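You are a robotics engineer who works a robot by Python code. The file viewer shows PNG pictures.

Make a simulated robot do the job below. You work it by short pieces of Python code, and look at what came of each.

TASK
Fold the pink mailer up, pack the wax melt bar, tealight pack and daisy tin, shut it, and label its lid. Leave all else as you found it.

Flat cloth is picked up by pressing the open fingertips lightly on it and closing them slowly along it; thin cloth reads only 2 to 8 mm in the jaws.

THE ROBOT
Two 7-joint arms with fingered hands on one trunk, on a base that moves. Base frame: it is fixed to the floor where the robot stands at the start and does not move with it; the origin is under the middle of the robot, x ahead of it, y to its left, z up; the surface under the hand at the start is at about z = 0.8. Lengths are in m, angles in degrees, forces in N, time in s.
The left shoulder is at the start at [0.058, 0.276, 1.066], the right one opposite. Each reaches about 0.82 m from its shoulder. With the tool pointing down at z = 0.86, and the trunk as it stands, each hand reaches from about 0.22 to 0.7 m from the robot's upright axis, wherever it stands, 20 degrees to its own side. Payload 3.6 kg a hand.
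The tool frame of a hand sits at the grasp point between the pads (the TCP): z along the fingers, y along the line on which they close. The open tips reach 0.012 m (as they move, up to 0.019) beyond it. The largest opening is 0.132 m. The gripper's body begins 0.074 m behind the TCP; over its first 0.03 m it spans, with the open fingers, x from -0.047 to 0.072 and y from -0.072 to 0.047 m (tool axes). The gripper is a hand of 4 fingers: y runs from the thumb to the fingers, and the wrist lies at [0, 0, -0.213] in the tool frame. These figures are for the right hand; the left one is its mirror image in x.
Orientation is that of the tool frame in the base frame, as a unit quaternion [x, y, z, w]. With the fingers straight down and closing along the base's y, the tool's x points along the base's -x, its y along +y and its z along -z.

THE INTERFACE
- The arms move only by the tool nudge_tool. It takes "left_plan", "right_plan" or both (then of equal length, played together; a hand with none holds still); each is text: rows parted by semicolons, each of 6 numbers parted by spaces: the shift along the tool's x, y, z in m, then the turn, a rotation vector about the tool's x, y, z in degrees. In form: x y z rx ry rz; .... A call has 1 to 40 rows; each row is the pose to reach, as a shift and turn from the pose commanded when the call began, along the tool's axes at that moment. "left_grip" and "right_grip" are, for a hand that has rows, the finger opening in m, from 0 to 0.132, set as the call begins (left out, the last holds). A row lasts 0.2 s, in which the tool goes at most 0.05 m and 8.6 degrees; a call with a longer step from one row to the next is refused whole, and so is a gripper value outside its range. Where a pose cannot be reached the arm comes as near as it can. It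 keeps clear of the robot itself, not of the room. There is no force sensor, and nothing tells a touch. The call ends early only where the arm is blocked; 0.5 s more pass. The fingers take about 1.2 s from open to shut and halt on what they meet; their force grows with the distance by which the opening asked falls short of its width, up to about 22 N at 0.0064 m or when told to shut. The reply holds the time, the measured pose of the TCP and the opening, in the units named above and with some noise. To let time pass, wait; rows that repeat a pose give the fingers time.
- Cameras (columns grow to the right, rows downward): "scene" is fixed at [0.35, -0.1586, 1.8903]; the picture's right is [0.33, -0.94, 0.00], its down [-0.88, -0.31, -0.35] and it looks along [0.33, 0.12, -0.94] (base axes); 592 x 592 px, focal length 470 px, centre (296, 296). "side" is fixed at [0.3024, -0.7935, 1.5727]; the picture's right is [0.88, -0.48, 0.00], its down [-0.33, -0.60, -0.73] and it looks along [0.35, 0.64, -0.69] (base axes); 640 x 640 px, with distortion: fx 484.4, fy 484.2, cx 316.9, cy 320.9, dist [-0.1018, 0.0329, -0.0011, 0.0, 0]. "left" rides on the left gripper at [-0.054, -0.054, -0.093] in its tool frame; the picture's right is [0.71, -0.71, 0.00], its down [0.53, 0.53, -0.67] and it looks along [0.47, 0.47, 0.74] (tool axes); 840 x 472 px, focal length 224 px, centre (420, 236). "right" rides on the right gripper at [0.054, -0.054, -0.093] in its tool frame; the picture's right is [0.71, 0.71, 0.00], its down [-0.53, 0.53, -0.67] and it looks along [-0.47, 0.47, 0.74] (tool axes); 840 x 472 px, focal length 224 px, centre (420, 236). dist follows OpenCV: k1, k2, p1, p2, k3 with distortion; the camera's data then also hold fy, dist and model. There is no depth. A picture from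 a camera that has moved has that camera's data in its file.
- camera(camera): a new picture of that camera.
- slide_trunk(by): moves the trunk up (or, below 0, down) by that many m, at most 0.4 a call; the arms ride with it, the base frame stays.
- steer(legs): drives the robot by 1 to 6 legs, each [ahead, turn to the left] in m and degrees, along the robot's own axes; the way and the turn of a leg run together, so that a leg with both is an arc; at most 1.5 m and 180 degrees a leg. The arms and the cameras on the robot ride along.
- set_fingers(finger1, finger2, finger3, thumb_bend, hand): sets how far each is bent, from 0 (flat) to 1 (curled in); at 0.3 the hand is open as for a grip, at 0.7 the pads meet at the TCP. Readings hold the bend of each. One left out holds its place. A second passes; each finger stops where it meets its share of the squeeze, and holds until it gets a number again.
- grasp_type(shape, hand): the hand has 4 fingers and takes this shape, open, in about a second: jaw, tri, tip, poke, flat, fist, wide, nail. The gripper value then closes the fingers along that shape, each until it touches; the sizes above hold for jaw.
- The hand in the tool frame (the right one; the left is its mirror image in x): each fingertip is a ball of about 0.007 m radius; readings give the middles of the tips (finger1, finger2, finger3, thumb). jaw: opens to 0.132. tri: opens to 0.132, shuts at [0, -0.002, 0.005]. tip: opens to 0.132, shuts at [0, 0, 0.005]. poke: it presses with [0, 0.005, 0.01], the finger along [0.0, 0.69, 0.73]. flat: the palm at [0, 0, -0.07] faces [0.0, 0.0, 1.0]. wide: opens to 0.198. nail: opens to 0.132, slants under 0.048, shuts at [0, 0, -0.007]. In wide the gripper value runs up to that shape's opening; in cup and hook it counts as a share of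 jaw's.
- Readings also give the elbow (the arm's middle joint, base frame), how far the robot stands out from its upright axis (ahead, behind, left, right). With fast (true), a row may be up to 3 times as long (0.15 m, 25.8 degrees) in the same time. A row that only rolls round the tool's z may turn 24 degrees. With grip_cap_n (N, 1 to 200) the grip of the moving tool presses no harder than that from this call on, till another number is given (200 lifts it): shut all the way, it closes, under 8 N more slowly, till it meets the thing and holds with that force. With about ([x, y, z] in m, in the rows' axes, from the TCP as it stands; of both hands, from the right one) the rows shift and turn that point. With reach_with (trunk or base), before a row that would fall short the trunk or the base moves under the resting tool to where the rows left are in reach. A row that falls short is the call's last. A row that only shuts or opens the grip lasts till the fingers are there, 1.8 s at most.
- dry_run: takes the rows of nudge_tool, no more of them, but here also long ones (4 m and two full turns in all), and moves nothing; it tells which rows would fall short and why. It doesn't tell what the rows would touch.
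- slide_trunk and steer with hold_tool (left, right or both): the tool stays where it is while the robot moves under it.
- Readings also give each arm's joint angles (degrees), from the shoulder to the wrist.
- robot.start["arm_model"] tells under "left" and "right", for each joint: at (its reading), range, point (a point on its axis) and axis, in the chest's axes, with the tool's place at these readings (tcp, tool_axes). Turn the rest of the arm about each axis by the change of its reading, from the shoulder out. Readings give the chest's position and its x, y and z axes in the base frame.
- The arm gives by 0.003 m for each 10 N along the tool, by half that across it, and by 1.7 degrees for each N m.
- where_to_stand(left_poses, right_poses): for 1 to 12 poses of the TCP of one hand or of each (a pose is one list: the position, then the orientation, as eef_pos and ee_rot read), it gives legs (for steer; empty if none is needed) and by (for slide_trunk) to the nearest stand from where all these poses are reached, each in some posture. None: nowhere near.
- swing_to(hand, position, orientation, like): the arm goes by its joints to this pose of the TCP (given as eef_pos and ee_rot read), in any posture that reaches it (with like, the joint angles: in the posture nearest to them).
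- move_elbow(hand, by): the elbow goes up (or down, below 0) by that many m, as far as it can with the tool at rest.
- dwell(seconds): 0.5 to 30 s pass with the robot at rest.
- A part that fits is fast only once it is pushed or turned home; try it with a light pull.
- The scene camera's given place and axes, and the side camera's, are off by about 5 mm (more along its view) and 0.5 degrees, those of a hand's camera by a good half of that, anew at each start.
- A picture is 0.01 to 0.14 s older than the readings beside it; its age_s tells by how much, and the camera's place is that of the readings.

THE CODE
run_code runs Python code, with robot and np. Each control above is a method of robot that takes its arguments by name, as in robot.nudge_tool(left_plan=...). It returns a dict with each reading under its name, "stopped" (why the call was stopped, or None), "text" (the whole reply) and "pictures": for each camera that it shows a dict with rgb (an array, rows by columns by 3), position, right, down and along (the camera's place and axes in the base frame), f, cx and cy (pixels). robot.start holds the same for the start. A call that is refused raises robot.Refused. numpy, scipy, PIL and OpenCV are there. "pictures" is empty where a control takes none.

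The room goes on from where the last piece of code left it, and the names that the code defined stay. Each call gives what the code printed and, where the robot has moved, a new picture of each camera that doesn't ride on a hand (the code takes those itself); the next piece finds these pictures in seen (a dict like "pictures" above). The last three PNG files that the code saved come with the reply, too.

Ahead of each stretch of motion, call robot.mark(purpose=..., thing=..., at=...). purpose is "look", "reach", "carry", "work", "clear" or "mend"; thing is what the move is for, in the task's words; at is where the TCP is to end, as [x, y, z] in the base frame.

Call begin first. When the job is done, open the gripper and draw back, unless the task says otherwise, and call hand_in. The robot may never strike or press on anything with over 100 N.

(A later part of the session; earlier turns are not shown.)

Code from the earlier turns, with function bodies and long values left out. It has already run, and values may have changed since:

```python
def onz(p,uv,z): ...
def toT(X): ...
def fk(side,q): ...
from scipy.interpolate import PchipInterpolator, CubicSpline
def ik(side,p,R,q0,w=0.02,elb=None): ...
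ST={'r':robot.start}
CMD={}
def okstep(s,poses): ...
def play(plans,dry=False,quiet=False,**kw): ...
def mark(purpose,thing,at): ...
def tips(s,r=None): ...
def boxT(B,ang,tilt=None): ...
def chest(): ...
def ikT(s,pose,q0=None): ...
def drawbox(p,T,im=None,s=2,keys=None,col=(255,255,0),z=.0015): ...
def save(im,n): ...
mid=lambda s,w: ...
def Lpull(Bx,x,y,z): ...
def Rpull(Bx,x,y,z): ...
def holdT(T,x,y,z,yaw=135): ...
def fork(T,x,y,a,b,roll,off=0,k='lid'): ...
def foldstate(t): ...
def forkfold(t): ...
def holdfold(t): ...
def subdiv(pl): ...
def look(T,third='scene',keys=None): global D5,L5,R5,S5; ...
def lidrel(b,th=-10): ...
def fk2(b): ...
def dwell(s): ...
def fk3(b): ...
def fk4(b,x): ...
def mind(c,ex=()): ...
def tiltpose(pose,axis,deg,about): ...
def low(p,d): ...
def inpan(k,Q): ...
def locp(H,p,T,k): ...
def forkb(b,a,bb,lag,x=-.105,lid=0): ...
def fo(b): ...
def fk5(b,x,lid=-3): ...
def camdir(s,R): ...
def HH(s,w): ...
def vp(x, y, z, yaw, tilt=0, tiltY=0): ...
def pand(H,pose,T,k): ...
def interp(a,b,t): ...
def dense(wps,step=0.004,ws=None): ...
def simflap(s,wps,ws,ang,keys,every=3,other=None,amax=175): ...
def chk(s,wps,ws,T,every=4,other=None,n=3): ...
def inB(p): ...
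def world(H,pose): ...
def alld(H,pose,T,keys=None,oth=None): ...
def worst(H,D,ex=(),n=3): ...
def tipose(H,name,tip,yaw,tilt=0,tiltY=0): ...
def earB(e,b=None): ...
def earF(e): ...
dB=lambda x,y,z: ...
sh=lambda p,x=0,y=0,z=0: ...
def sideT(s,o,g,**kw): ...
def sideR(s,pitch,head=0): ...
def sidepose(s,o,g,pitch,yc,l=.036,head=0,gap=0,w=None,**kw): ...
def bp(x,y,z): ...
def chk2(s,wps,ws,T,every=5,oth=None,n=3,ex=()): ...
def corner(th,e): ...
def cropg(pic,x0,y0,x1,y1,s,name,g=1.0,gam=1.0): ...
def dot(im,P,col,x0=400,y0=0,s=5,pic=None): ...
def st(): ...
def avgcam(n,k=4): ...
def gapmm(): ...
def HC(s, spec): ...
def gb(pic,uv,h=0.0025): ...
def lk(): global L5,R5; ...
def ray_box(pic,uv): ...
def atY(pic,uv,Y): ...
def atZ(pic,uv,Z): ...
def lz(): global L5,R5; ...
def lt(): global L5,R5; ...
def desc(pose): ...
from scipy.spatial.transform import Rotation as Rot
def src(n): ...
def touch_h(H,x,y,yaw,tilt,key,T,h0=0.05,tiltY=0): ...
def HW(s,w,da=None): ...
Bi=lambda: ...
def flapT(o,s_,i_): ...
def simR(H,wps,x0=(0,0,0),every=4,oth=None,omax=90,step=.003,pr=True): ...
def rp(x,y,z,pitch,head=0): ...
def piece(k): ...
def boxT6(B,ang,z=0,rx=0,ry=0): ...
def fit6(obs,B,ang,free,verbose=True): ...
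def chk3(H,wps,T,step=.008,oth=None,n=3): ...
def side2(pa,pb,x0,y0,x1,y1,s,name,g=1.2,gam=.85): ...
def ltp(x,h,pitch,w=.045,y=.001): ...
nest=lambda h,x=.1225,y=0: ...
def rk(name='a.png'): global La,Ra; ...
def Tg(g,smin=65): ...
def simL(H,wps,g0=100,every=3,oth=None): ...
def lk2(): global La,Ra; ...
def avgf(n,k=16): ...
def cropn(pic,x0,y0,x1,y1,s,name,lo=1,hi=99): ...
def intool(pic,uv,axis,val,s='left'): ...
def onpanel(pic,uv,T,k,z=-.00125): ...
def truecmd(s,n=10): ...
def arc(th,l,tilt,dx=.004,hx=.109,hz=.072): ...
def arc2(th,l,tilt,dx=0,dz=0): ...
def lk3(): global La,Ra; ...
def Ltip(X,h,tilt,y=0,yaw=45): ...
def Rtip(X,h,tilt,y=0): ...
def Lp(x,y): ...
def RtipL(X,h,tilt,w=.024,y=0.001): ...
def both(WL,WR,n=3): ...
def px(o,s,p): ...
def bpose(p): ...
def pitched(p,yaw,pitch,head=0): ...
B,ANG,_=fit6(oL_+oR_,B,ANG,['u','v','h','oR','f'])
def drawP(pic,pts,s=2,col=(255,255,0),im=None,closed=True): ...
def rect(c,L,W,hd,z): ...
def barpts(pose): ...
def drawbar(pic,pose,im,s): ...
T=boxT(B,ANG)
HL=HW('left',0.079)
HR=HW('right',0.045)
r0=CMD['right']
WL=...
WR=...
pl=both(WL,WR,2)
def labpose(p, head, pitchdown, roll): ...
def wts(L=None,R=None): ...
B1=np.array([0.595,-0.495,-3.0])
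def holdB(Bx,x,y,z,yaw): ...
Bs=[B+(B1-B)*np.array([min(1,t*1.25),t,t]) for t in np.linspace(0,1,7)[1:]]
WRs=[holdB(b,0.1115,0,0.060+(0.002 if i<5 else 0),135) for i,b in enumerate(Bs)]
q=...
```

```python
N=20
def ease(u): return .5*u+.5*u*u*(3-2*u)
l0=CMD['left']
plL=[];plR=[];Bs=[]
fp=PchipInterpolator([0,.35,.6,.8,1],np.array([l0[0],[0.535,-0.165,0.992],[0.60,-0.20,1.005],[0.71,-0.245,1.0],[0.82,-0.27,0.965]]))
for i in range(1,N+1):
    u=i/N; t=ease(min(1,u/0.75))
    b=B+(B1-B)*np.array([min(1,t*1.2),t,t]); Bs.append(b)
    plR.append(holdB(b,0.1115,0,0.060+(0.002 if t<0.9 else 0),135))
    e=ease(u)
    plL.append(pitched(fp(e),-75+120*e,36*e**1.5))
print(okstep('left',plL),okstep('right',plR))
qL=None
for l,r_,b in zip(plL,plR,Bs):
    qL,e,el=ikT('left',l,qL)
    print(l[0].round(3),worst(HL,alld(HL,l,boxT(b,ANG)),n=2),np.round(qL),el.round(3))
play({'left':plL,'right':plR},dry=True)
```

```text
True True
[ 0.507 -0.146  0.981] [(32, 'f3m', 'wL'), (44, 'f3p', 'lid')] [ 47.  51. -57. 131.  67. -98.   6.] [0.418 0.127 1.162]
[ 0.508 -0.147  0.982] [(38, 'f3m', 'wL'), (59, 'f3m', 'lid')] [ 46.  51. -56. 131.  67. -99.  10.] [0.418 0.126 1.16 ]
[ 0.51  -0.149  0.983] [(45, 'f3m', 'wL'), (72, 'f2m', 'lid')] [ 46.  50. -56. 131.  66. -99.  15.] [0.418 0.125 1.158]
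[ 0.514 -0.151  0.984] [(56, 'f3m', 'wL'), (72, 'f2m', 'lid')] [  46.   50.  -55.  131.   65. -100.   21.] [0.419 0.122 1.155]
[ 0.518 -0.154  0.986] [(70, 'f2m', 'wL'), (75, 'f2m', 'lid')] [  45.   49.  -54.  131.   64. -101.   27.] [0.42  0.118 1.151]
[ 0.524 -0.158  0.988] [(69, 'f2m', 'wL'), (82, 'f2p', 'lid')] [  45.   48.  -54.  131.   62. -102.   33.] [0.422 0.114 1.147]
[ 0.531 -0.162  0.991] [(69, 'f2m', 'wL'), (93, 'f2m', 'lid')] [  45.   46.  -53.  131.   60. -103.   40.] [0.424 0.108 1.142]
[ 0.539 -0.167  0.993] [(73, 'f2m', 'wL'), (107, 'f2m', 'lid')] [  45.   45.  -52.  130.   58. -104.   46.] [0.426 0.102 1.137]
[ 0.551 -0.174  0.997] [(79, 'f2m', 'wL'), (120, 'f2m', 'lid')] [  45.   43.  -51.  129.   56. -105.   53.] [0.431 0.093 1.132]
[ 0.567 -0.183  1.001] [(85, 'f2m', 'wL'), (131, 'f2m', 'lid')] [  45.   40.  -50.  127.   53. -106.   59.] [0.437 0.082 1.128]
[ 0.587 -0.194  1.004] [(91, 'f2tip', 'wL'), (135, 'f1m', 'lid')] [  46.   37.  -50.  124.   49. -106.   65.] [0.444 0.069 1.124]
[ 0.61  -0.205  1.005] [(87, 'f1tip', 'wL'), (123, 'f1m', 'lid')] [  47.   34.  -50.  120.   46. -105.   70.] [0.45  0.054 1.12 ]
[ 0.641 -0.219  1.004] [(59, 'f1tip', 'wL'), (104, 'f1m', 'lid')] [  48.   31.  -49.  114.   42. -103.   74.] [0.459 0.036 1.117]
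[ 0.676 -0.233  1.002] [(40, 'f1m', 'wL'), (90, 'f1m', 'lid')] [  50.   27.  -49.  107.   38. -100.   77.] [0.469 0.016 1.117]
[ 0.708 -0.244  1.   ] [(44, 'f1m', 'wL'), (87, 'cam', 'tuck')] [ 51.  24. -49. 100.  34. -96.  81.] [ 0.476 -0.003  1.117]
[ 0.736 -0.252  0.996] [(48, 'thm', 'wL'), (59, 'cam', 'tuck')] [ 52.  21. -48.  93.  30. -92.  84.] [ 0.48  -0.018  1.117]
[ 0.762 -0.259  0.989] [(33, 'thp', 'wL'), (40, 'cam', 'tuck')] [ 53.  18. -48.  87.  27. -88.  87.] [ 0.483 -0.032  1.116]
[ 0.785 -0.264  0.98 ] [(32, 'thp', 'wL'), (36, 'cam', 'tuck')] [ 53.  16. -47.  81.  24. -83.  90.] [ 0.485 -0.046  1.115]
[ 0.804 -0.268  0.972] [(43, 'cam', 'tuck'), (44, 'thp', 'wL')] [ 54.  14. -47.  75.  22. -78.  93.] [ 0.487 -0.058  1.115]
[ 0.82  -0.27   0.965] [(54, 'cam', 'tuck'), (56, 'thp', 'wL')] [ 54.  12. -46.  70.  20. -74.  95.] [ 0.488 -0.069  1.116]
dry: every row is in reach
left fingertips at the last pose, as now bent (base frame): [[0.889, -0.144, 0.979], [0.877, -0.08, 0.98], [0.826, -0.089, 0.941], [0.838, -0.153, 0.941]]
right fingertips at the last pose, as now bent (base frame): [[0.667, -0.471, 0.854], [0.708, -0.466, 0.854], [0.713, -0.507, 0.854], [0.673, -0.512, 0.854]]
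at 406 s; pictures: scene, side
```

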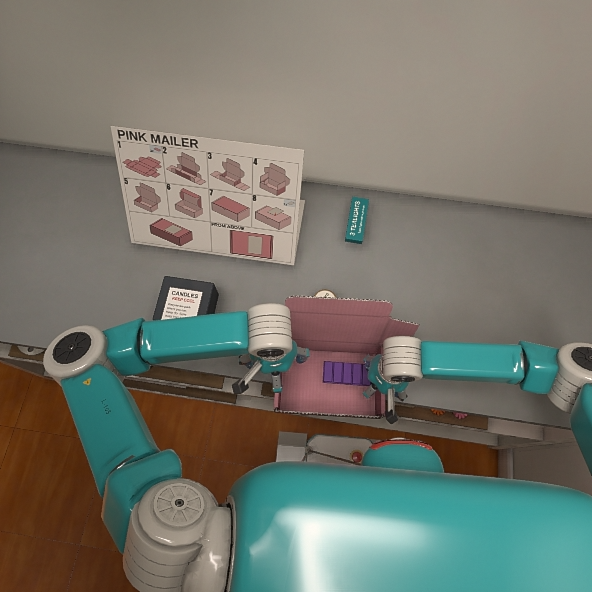

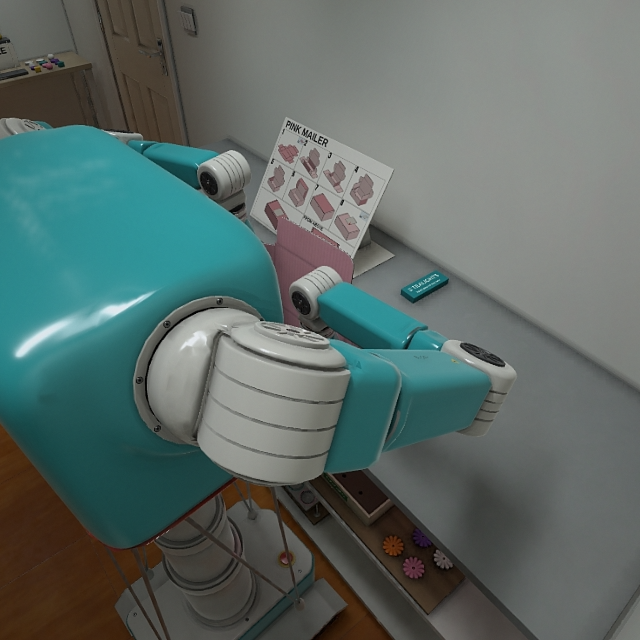

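```python
mark('reach','pink mailer',CMD['right'][0])
r=play({'right':[CMD['right']]},right_grip=0.0,grip_cap_n=10)
print([inB(t).round(4) for t in tips('right')])
Ra=avgcam('right',2); save(drawbox(Ra,T),'a.png')
```

```text
TEXT ["right joints allow a turn about the tool's z of: [170.0, -230.0]"]
right p [ 0.5251 -0.3735  0.8595] err mm [ 0.1 -1.4 -0.5] rot err [ 0.2 -0.2 -0.2] w 0.0148 q [54.8, 18.7, -80.0, 99.6, 55.2, -85.4, 45.0] elbow [ 0.524 -0.659  1.112]
[array([ 0.1033, -0.0087,  0.0541]), array([0.1035, 0.0092, 0.0554]), array([0.1218, 0.0087, 0.0547]), array([ 0.1213, -0.0074,  0.0554])]
at 408 s; pictures: scene, side, a.png
```

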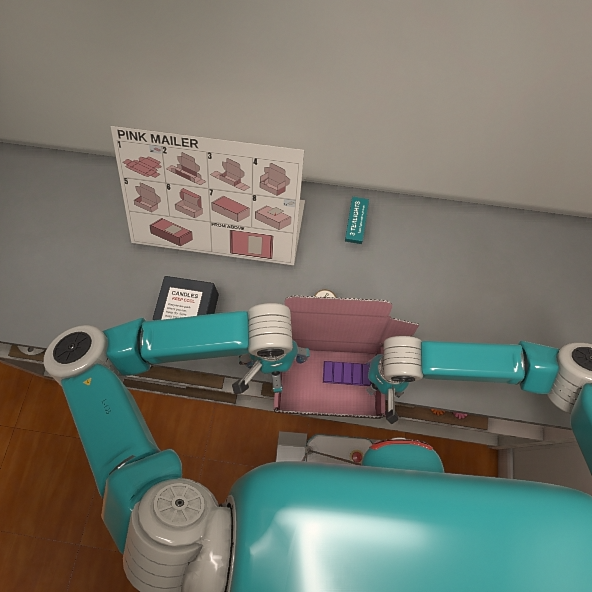

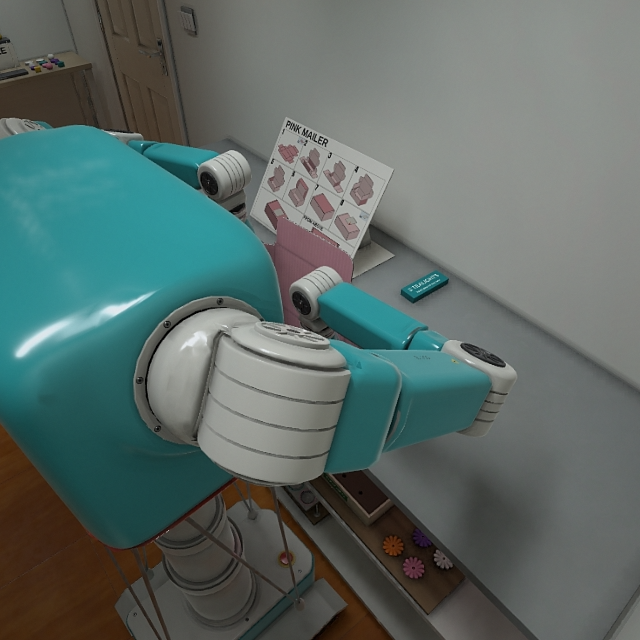

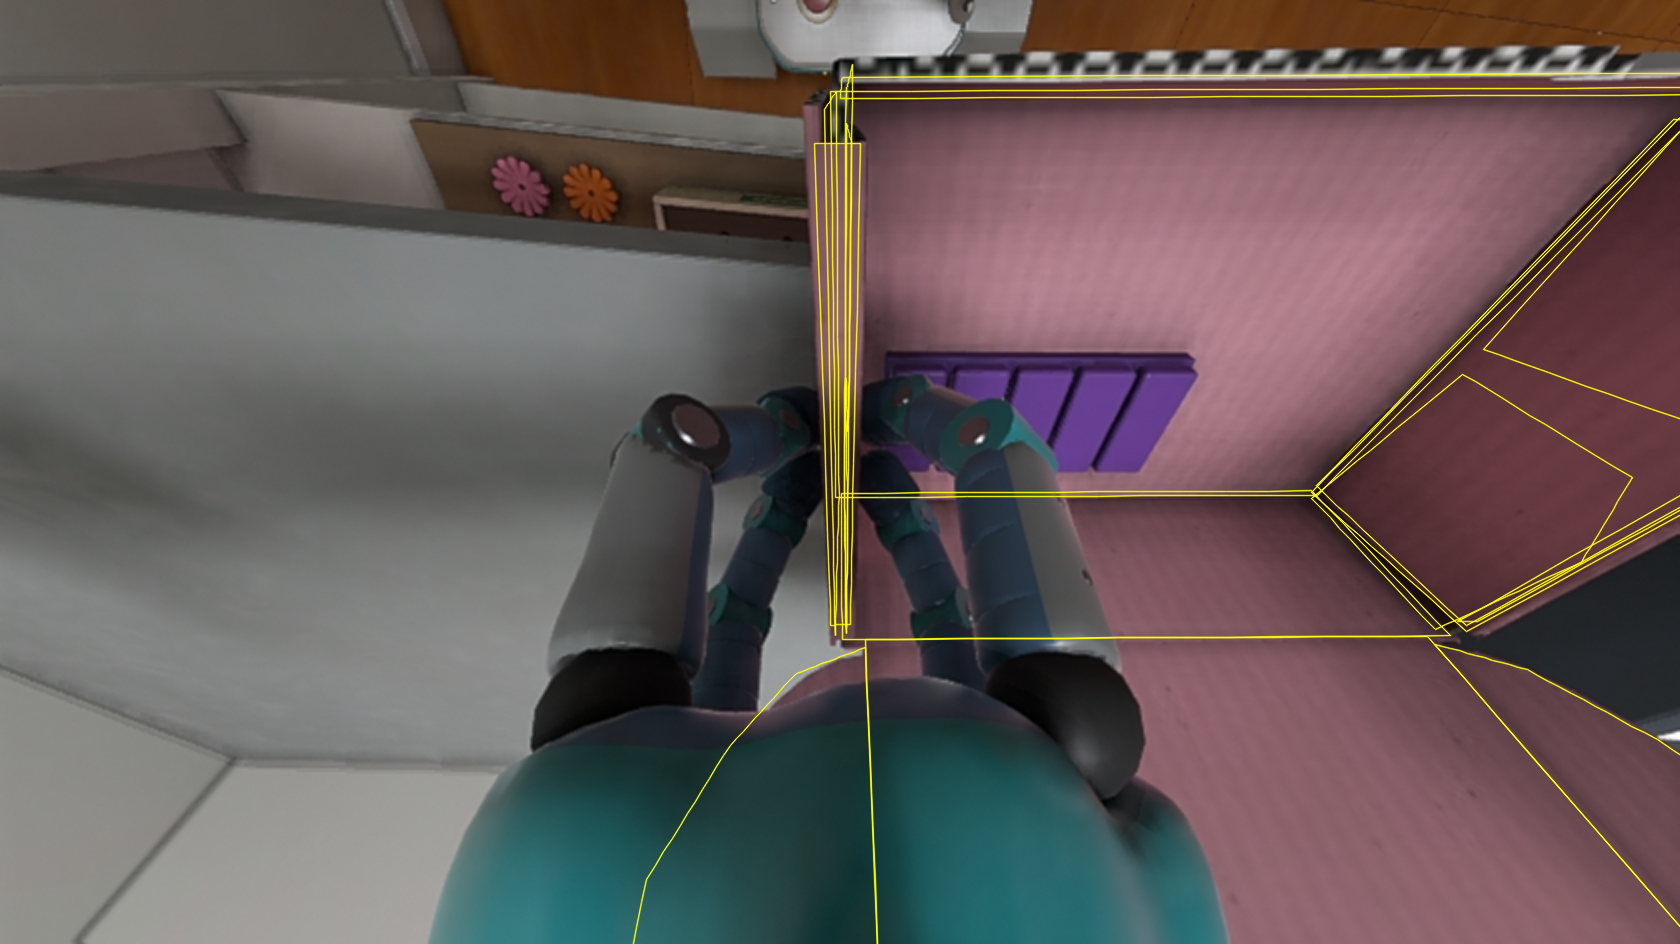

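```python
N=21
plL=[];plR=[];Bs=[]
fp=PchipInterpolator([0,.35,.6,.8,1],np.array([l0[0],[0.535,-0.165,0.992],[0.60,-0.20,1.005],[0.715,-0.243,0.998],[0.845,-0.272,0.94]]))
for i in range(1,N+1):
    u=i/N; t=ease(min(1,u/0.72))
    b=B+(B1-B)*np.array([min(1,t*1.2),t,t]); Bs.append(b)
    plR.append(holdB(b,0.1115,0,0.060+(0.002 if t<0.9 else 0),135))
    e=ease(u)
    plL.append(pitched(fp(e),-75+120*e,36*e**1.5))
print(okstep('left',plL),okstep('right',plR),min(worst(HL,alld(HL,l,boxT(b,ANG)),n=1)[0][0] for l,b in zip(plL,Bs)))
mark('carry','pink mailer',plR[-1][0])
play({'left':plL,'right':plR})
B=B1.copy(); T=boxT(B,ANG)
Sa=avgcam('scene',3); La=avgcam('left',3); Ra=avgcam('right',3)
save(drawbox(Ra,T),'a.png'); save(drawP(La,rect(np.array([0.9395,-0.2825]),.126,.044,-2.2,.818),im=drawbox(La,T)),'b.png'); save(drawbox(Sa,T,s=4)[700:1800,1000:2300],'c.png')
```

```text
True True 32
TEXT ["left joints allow a turn about the tool's z of: [300.0, -100.0]", "right joints allow a turn about the tool's z of: [210.0, -210.0]"]
left p [ 0.8439 -0.2722  0.9401] err mm [-1.1 -0.2  0.1] rot err [-0.2  0.2 -0. ] w 0.0787 q [58.2, 9.6, -49.7, 57.8, 23.0, -65.6, 95.2] elbow [ 0.497 -0.087  1.13 ]
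right p [ 0.5901 -0.6058  0.8572] err mm [ 0.9  0.6 -2.8] rot err [0.1 0.2 0.2] w 0.0147 q [46.9, 56.4, -75.0, 110.1, 61.8, -72.1, 27.6] elbow [ 0.471 -0.849  1.175]
at 413 s; pictures: scene, side, a.png, b.png, c.png
```

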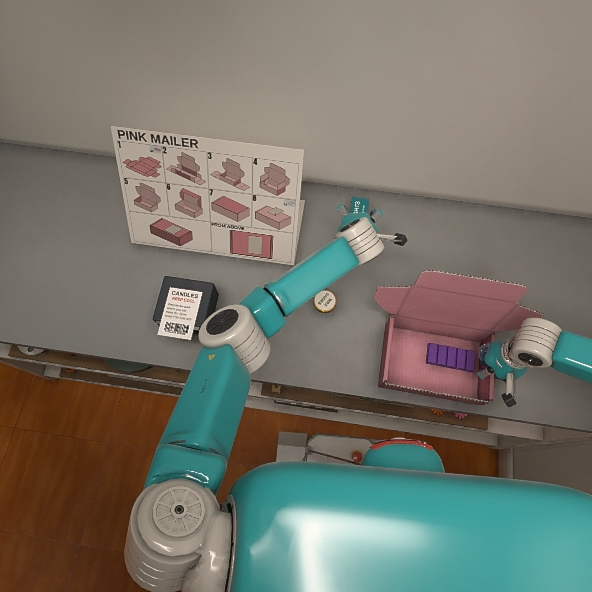

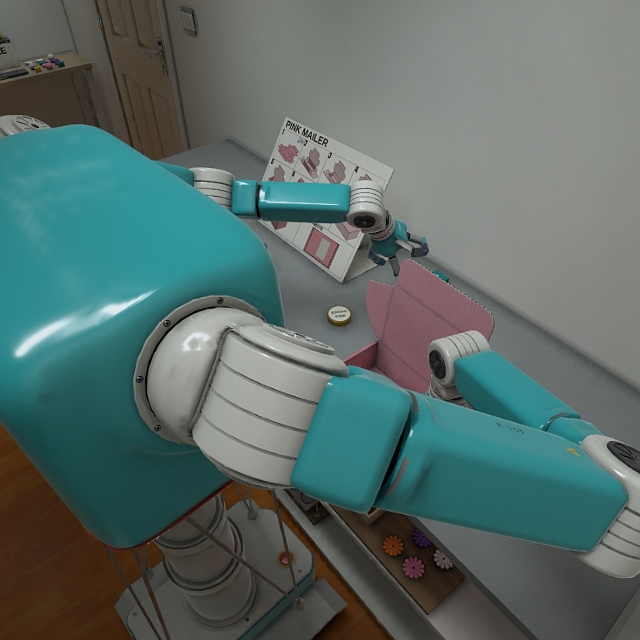

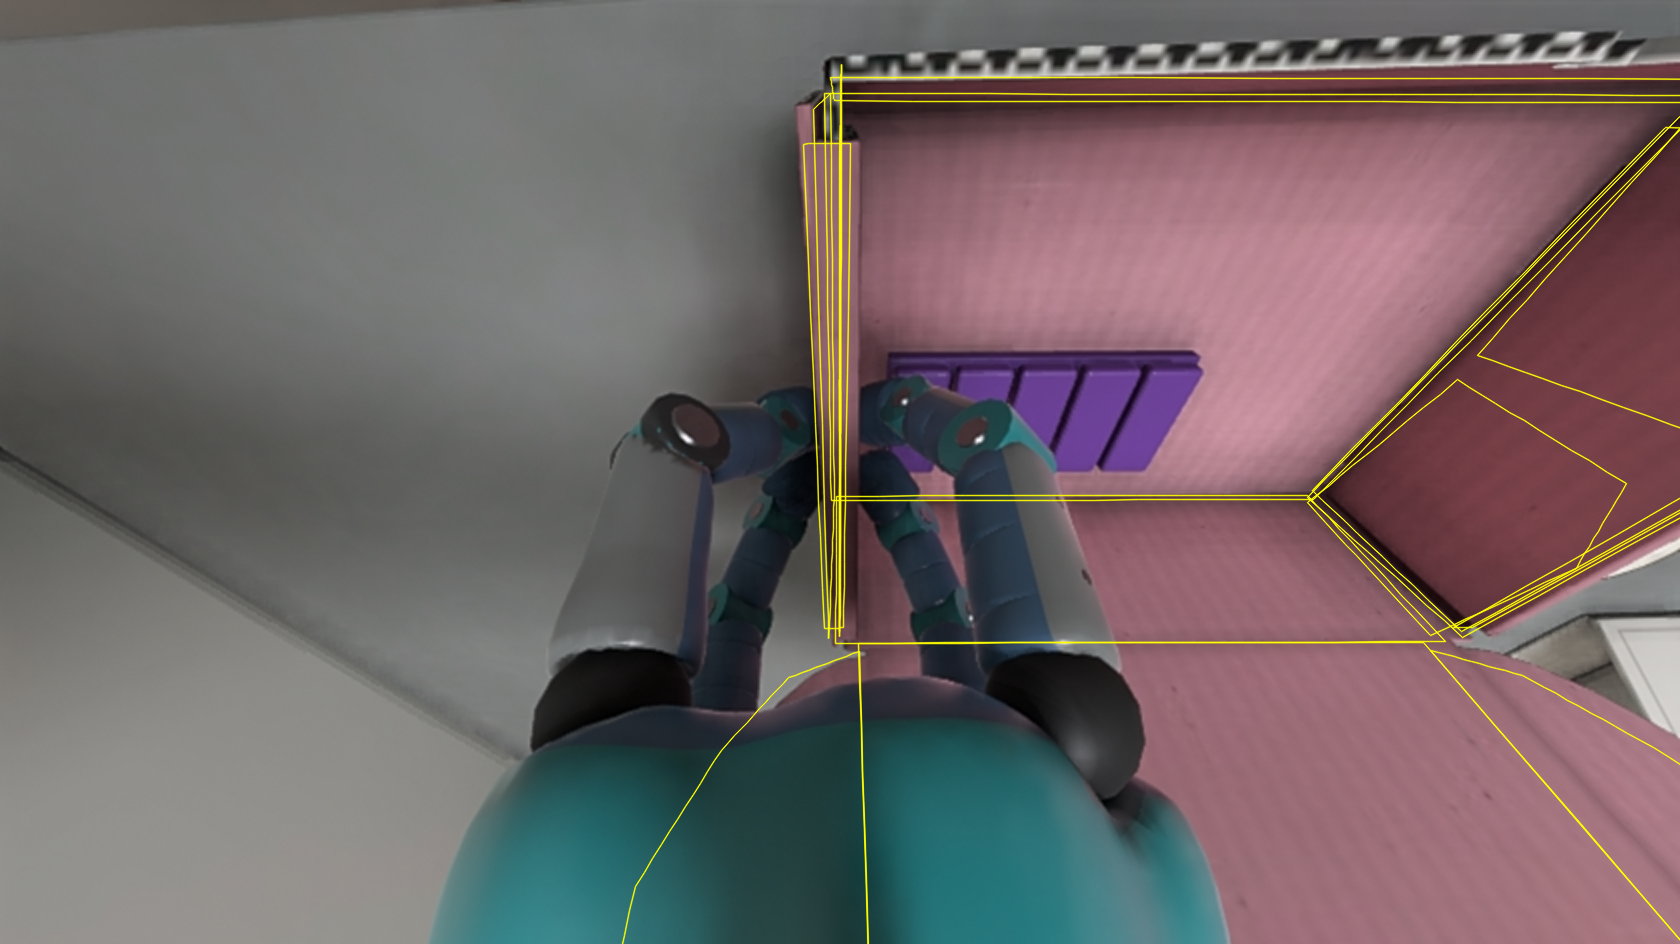

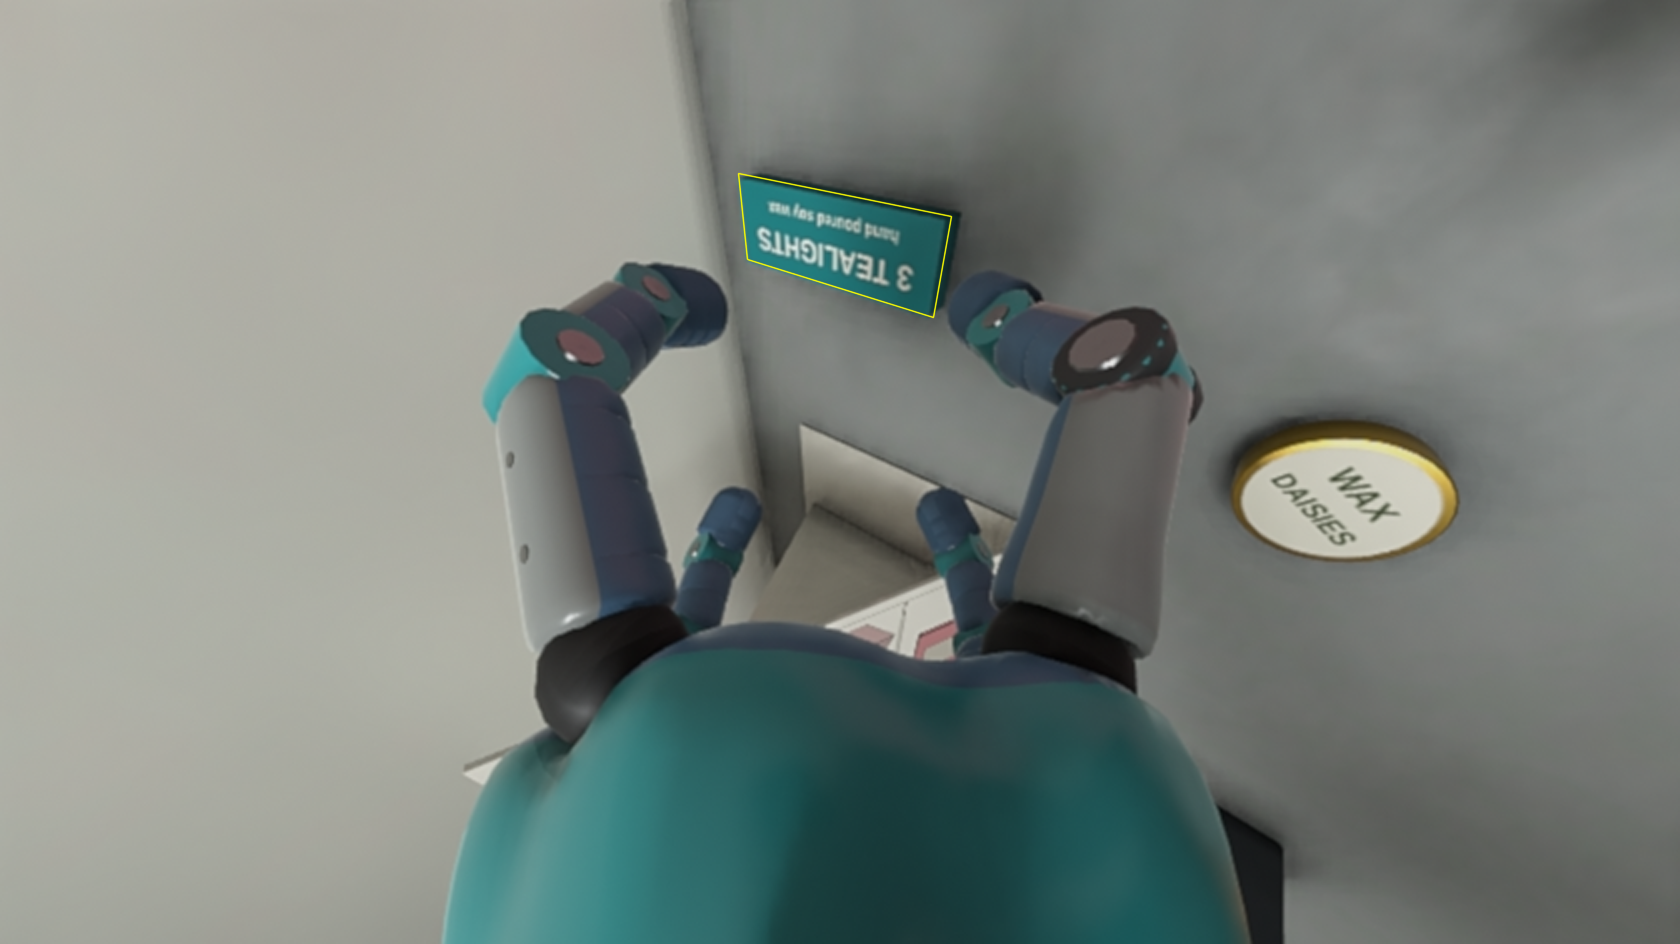

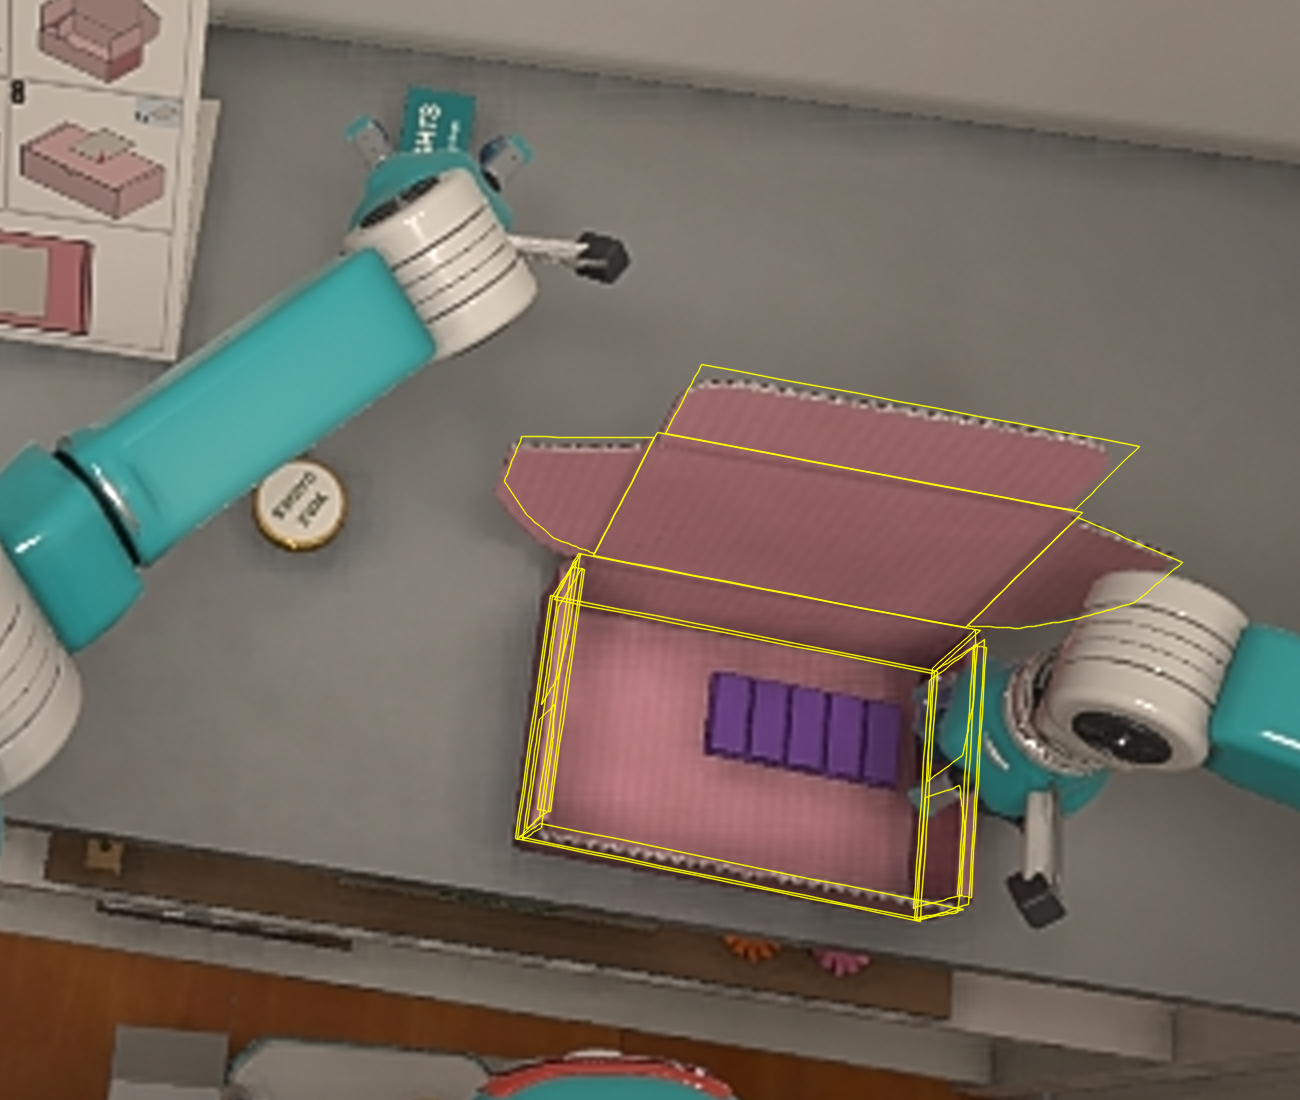

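```python
s0=robot.start
print({k:s0[k] for k in s0 if k.startswith(('chest','trunk','robot'))})
print({k:ST['r'][k] for k in ST['r'] if k.startswith(('chest','trunk','robot'))})
c1,Rc1=chest(); print(c1,Rc1)
Rz4=Rot.from_euler('z',np.degrees(np.arctan2(-Rc1[0,1],Rc1[1,1])),degrees=True).as_matrix()
c0=np.array([0.211,-0.370,0])+Rz4@np.array(s0['chest position']); Rc0=Rz4@np.array(s0['chest axes']).T
print(c0,Rc0)
def ikC(s,pose,c,Rc,q0,elb=None):
    q,e=ik(s,Rc.T@(pose[0]-c),Rc.T@pose[1],np.array(q0,float),elb=elb); return q,e,Rc@fk(s,q)[2][3]+c
def chestAt(f):
    return c1*(1-f)+c0*f, Rot.from_rotvec(Rot.from_matrix(Rc0@Rc1.T).as_rotvec()*f).as_matrix()@Rc1
q=ST['r']['right_joint angles']; ql=ST['r']['left_joint angles']
for f in np.linspace(0,1,6):
    c,Rc=chestAt(f); q,e,el=ikC('right',CMD['right'],c,Rc,q); ql,e2,el2=ikC('left',CMD['left'],c,Rc,ql); print(round(f,1),c.round(3),np.round(q),round(e,3),el.round(3),'|',np.round(ql),round(e2,3),el2.round(3))
c,Rc=chestAt(.85)
for z in (0.95,1.0,1.05,1.1,1.15,1.2,1.25,1.3):
    q2,e,el=ikC('right',CMD['right'],c,Rc,q,elb=lambda pts:((Rc@pts[3]+c)[2]-z)*300); print(z,np.round(q2),round(e,3),el.round(3))
```

```text
{'trunk travel left (down, up)': [-0.325, 0.351], 'robot x, y, heading': [0.0023, 0.0034, -0.0], 'chest position': [0.0176, 0.001, 1.0478], 'chest axes': [[0.9969, 0.0, -0.0789], [0.0, 1.0, 0.0], [0.0789, 0.0, 0.9969]]}
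{'trunk travel left (down, up)': [-0.556, 0.119], 'robot x, y, heading': [0.2749, -0.3257, 14.5], 'chest position': [0.2744, -0.3244, 1.2785], 'chest axes': [[0.9683, 0.2496, -0.0046], [-0.2496, 0.9684, 0.0], [0.0044, 0.0011, 1.0]]}
[ 0.2107 -0.369   1.2785] [[ 0.9976 -0.0689  0.0045]
 [ 0.069   0.9977  0.0003]
 [-0.0046  0.      1.    ]]
[ 0.2285 -0.3678  1.0478] [[ 0.9945 -0.0689  0.0787]
 [ 0.0687  0.9976  0.0054]
 [-0.0789  0.      0.9969]]
0.0 [ 0.211 -0.369  1.278] [ 47.  56. -75. 110.  62. -72.  28.] 0.0 [ 0.472 -0.851  1.173] | [ 58.   9. -50.  57.  23. -65.  95.] 0.0 [ 0.497 -0.087  1.13 ]
0.2 [ 0.214 -0.369  1.232] [ 51.  61. -72. 117.  66. -77.  30.] 0.001 [ 0.477 -0.862  1.152] | [ 61.  12. -48.  65.  25. -73.  95.] 0.002 [ 0.508 -0.075  1.096]
0.4 [ 0.218 -0.368  1.186] [ 55.  64. -69. 122.  71. -80.  31.] 0.001 [ 0.482 -0.869  1.13 ] | [ 64.  14. -46.  70.  27. -79.  95.] 0.001 [ 0.52  -0.068  1.066]
0.6 [ 0.221 -0.368  1.14 ] [ 59.  68. -65. 126.  78. -84.  33.] 0.001 [ 0.486 -0.875  1.109] | [ 68.  16. -43.  74.  29. -85.  95.] 0.001 [ 0.531 -0.065  1.038]
0.8 [ 0.225 -0.368  1.094] [ 64.  71. -61. 129.  85. -88.  34.] 0.001 [ 0.489 -0.878  1.087] | [ 73.  17. -41.  76.  32. -90.  94.] 0.001 [ 0.543 -0.065  1.014]
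1.0 [ 0.228 -0.368  1.048] [ 69.  73. -57. 130.  92. -91.  34.] 0.001 [ 0.492 -0.879  1.064] | [ 78.  18. -38.  76.  34. -95.  93.] 0.001 [ 0.554 -0.068  0.992]
0.95 [  43.   54.  -29.  129.   76. -114.   30.] 1.356 [ 0.479 -0.851  0.96 ]
1.0 [  49.   61.  -38.  129.   81. -106.   32.] 0.003 [ 0.484 -0.866  1.   ]
1.05 [ 58.  68. -51. 129.  85. -95.  33.] 0.001 [ 0.488 -0.877  1.05 ]
1.1 [ 70.  73. -67. 130.  88. -85.  34.] 0.002 [ 0.491 -0.878  1.1  ]
1.15 [ 86.  75. -86. 130.  91. -74.  34.] 0.005 [ 0.494 -0.869  1.15 ]
1.2 [ 103.   74. -107.  130.   94.  -63.   34.] 0.009 [ 0.497 -0.85   1.2  ]
1.25 [ 119.   69. -127.  129.   99.  -51.   32.] 0.014 [ 0.499 -0.817  1.25 ]
1.3 [ 133.   58. -145.  129.  108.  -36.   27.] 0.022 [ 0.499 -0.762  1.3  ]
at 413 s; pictures: none, as the robot has not moved
```

```python
for uv in ((0,226),(130,303),(255,380)): print(toT(onz(Ra,uv,0.80)).round(3))
# tealight pack corners from the hand camera
cropg(La,355,75,495,170,10,'a.png',1.2,.9)
def teapose(pitch,pin=0.918,zt=0.8095,w=0.060,c=np.array([0.9395,-0.2825]),hd=-2.2):
    r=(w/2+.007)*np.sqrt(.5); P,R=pitched((0,0,0),45,pitch,hd)
    # lower pair midpoint in tool frame
    cands=[np.array([a*r*np.sqrt(.5)*1,b*r*np.sqrt(.5)*1,0.005]) for a in(1,-1) for b in (1,-1)]
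    m=min(cands,key=lambda x:(R@x)[2])
    e=np.array([np.cos(np.radians(hd)),np.sin(np.radians(hd))])
    tip=np.r_[c+e*(pin-c[0]),zt]
    return (tip-R@m,R)
for f in (.7,.85,1.0,1.15):
    c,Rc=chestAt(f)
    for pitch in (32,36,40,44):
        p=teapose(pitch); q2,e,el=ikC('left',p,c,Rc,ql); print(f,pitch,p[0].round(3),np.round(q2),round(e,2),el.round(3))
```

```text
[ 0.617 -0.975  0.8  ]
[ 0.74  -0.973  0.8  ]
[ 1.038 -0.978  0.8  ]
0.7 32 [ 0.938 -0.282  0.828] [ 83.  -3. -39.  11.  36. -49.  71.] 16.71 [ 0.535 -0.183  1.067]
0.7 36 [ 0.936 -0.282  0.829] [ 82.  -3. -43.  11.  37. -46.  73.] 7.88 [ 0.534 -0.185  1.064]
0.7 40 [ 0.935 -0.282  0.83 ] [ 79.  -2. -43.  17.  31. -47.  78.] 0.15 [ 0.534 -0.173  1.05 ]
0.7 44 [ 0.933 -0.282  0.831] [ 74.   3. -46.  32.  25. -49.  87.] 0.03 [ 0.533 -0.141  1.024]
0.85 32 [ 0.938 -0.282  0.828] [ 87.  -2. -40.  11.  39. -53.  70.] 9.48 [ 0.541 -0.185  1.051]
0.85 36 [ 0.936 -0.282  0.829] [ 86.  -2. -40.  13.  36. -52.  73.] 0.42 [ 0.541 -0.182  1.044]
0.85 40 [ 0.935 -0.282  0.83 ] [ 78.   4. -43.  32.  30. -56.  82.] 0.03 [ 0.542 -0.142  1.01 ]
0.85 44 [ 0.933 -0.282  0.831] [ 74.   7. -45.  41.  25. -56.  88.] 0.02 [ 0.54  -0.124  0.994]
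1.0 32 [ 0.938 -0.282  0.828] [ 91.  -0. -45.  11.  47. -57.  70.] 3.95 [ 0.546 -0.186  1.035]
1.0 36 [ 0.936 -0.282  0.829] [ 84.   4. -40.  28.  34. -62.  77.] 0.04 [ 0.55  -0.152  1.004]
1.0 40 [ 0.935 -0.282  0.83 ] [ 79.   7. -42.  39.  30. -62.  83.] 0.02 [ 0.549 -0.129  0.983]
1.0 44 [ 0.933 -0.282  0.831] [ 76.   9. -44.  47.  26. -62.  88.] 0.01 [ 0.547 -0.113  0.968]
1.15 32 [ 0.938 -0.282  0.828] [ 93.   1. -36.  15.  39. -63.  70.] 0.3 [ 0.552 -0.181  1.014]
1.15 36 [ 0.936 -0.282  0.829] [ 86.   6. -39.  34.  34. -67.  78.] 0.03 [ 0.557 -0.141  0.978]
1.15 40 [ 0.935 -0.282  0.83 ] [ 82.   9. -41.  44.  31. -67.  83.] 0.02 [ 0.556 -0.121  0.96 ]
1.15 44 [ 0.933 -0.282  0.831] [ 79.  11. -43.  50.  28. -67.  87.] 0.01 [ 0.554 -0.107  0.946]
at 413 s; pictures: a.png
```

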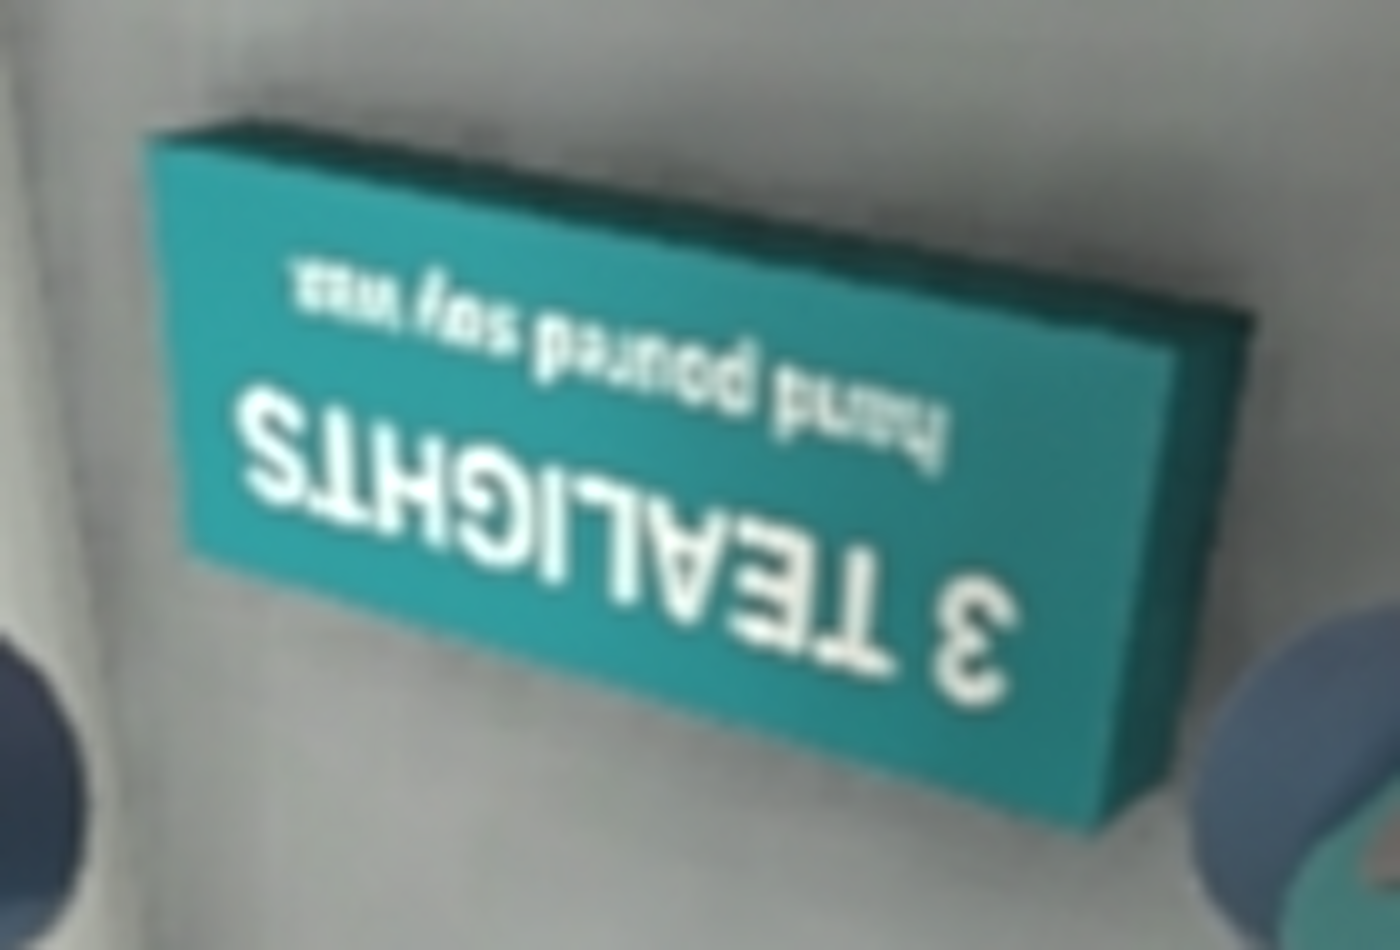

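```python
o=(355-.45,75-.45)
top=[px(o,10,p) for p in ((143,135),(188,548),(1100,835),(1175,350))]
bot=[px(o,10,p) for p in ((245,118),(1255,313),(1175,770))]
for z in (0.816,0.818,0.82): print(z,[toT(onz(La,p,z))[:2].round(4) for p in top])
print([toT(onz(La,p,0.80))[:2].round(4) for p in bot])
Sa=avgcam('scene',4); Da=avgcam('side',4)
cropg(Sa,305,280,345,320,20,'a.png'); cropg(La,600,195,745,295,8,'b.png'); cropg(Da,320,295,360,335,20,'c.png',1.4)
```

```text
0.816 [array([ 1.0039, -0.3046]), array([ 1.0053, -0.2617]), array([ 0.8799, -0.2566]), array([ 0.8791, -0.2999])]
0.818 [array([ 1.0018, -0.3051]), array([ 1.0031, -0.2626]), array([ 0.879 , -0.2575]), array([ 0.8782, -0.3004])]
0.82 [array([ 0.9996, -0.3055]), array([ 1.001 , -0.2634]), array([ 0.8781, -0.2584]), array([ 0.8773, -0.3008])]
[array([ 1.0039, -0.3043]), array([ 0.879, -0.3  ]), array([ 0.8798, -0.2581])]
at 413 s; pictures: a.png, b.png, c.png
```

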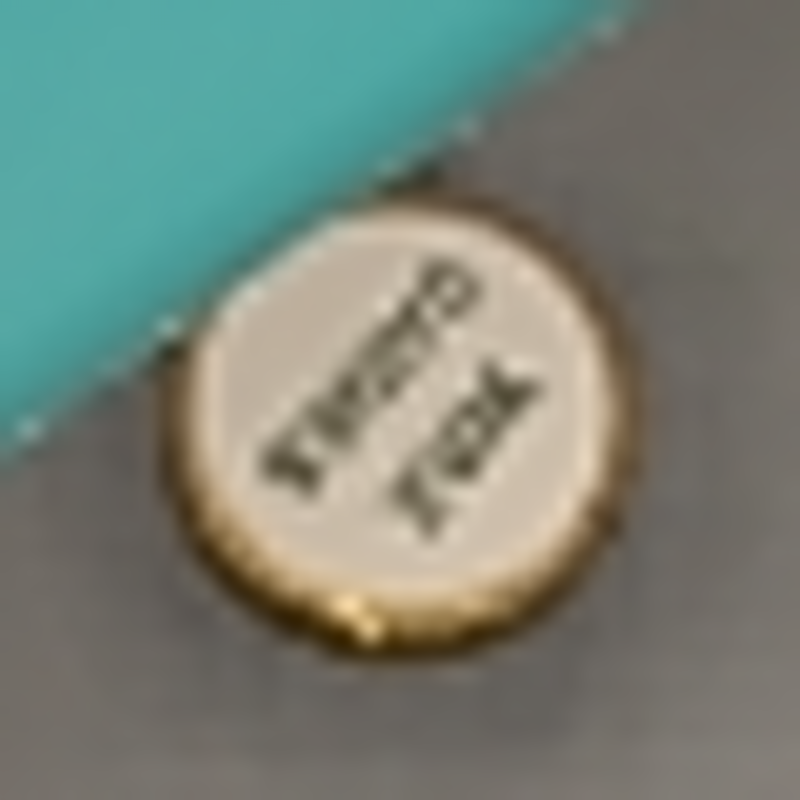

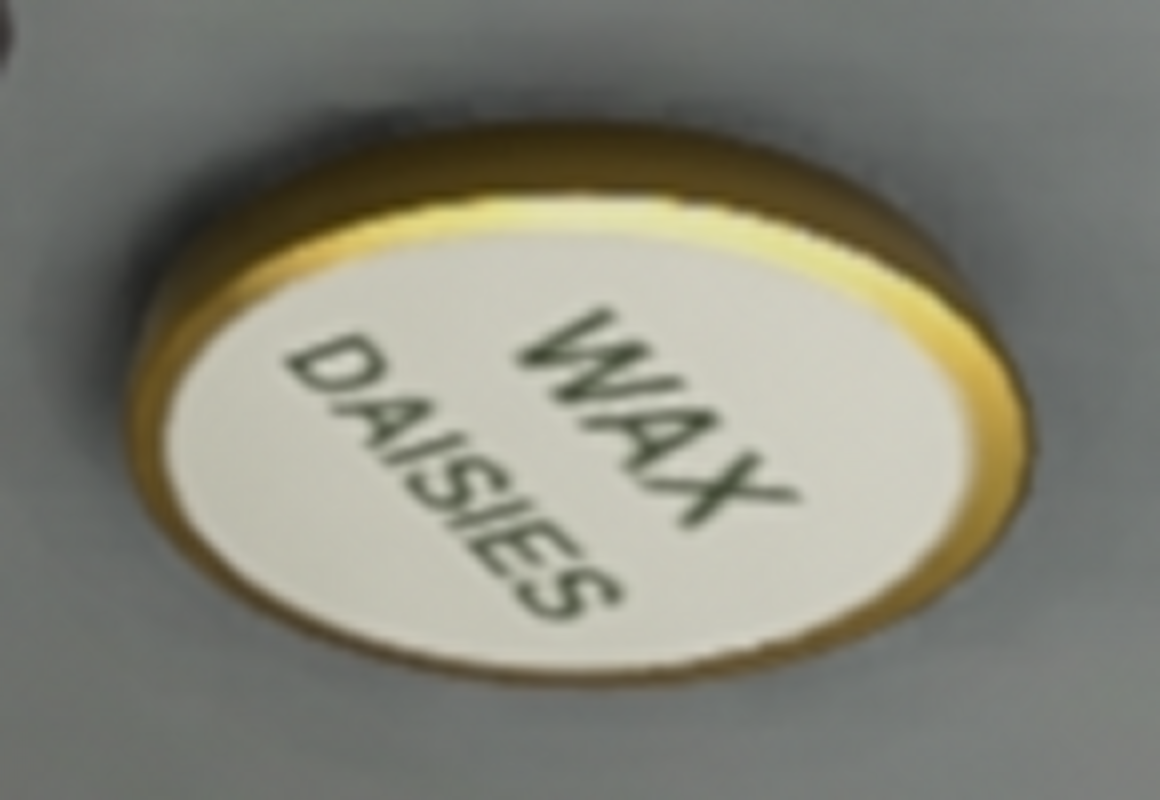

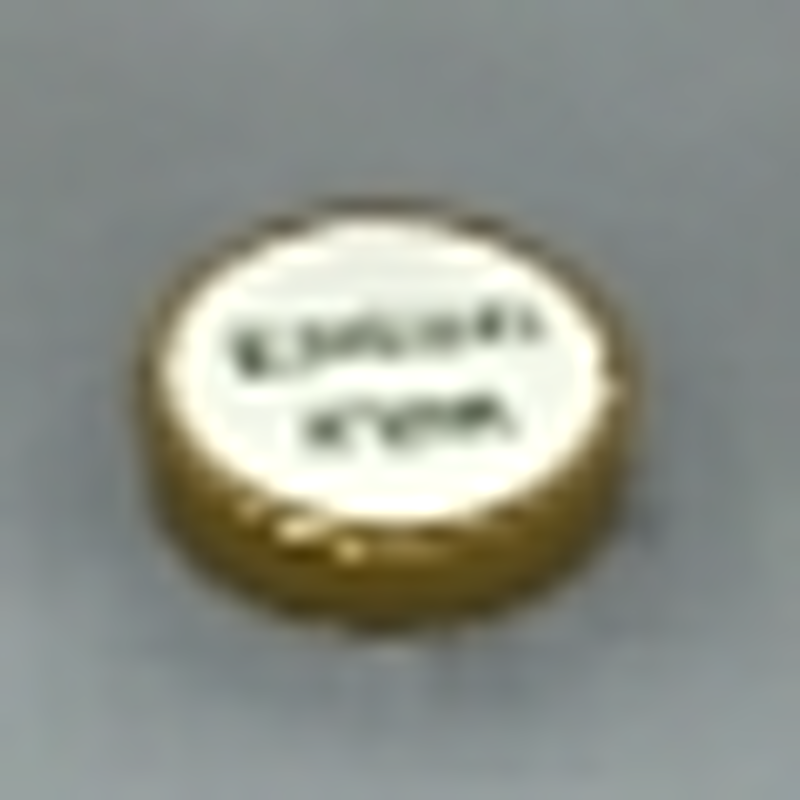

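```python
TEA=np.array([0.9418,-0.281]); 
# box refit from right cam + scene
Ra=avgcam('right',4)
cropg(Ra,420,150,700,290,6,'a.png',1.2,.9)
cropg(Sa,370,260,510,410,9,'b.png',1.2,.9)
print([inB(toT(onz(Ra,p,0.8+0.0028+0.015))).round(4) for p in ((1203/2,368/2),(1143/2,470/2),(890/2,368/2))])
```

```text
[array([-0.0118, -0.0035,  0.0178]), array([-0.0123,  0.0424,  0.0178]), array([ 0.0938, -0.0035,  0.0178])]
at 413 s; pictures: a.png, b.png
```

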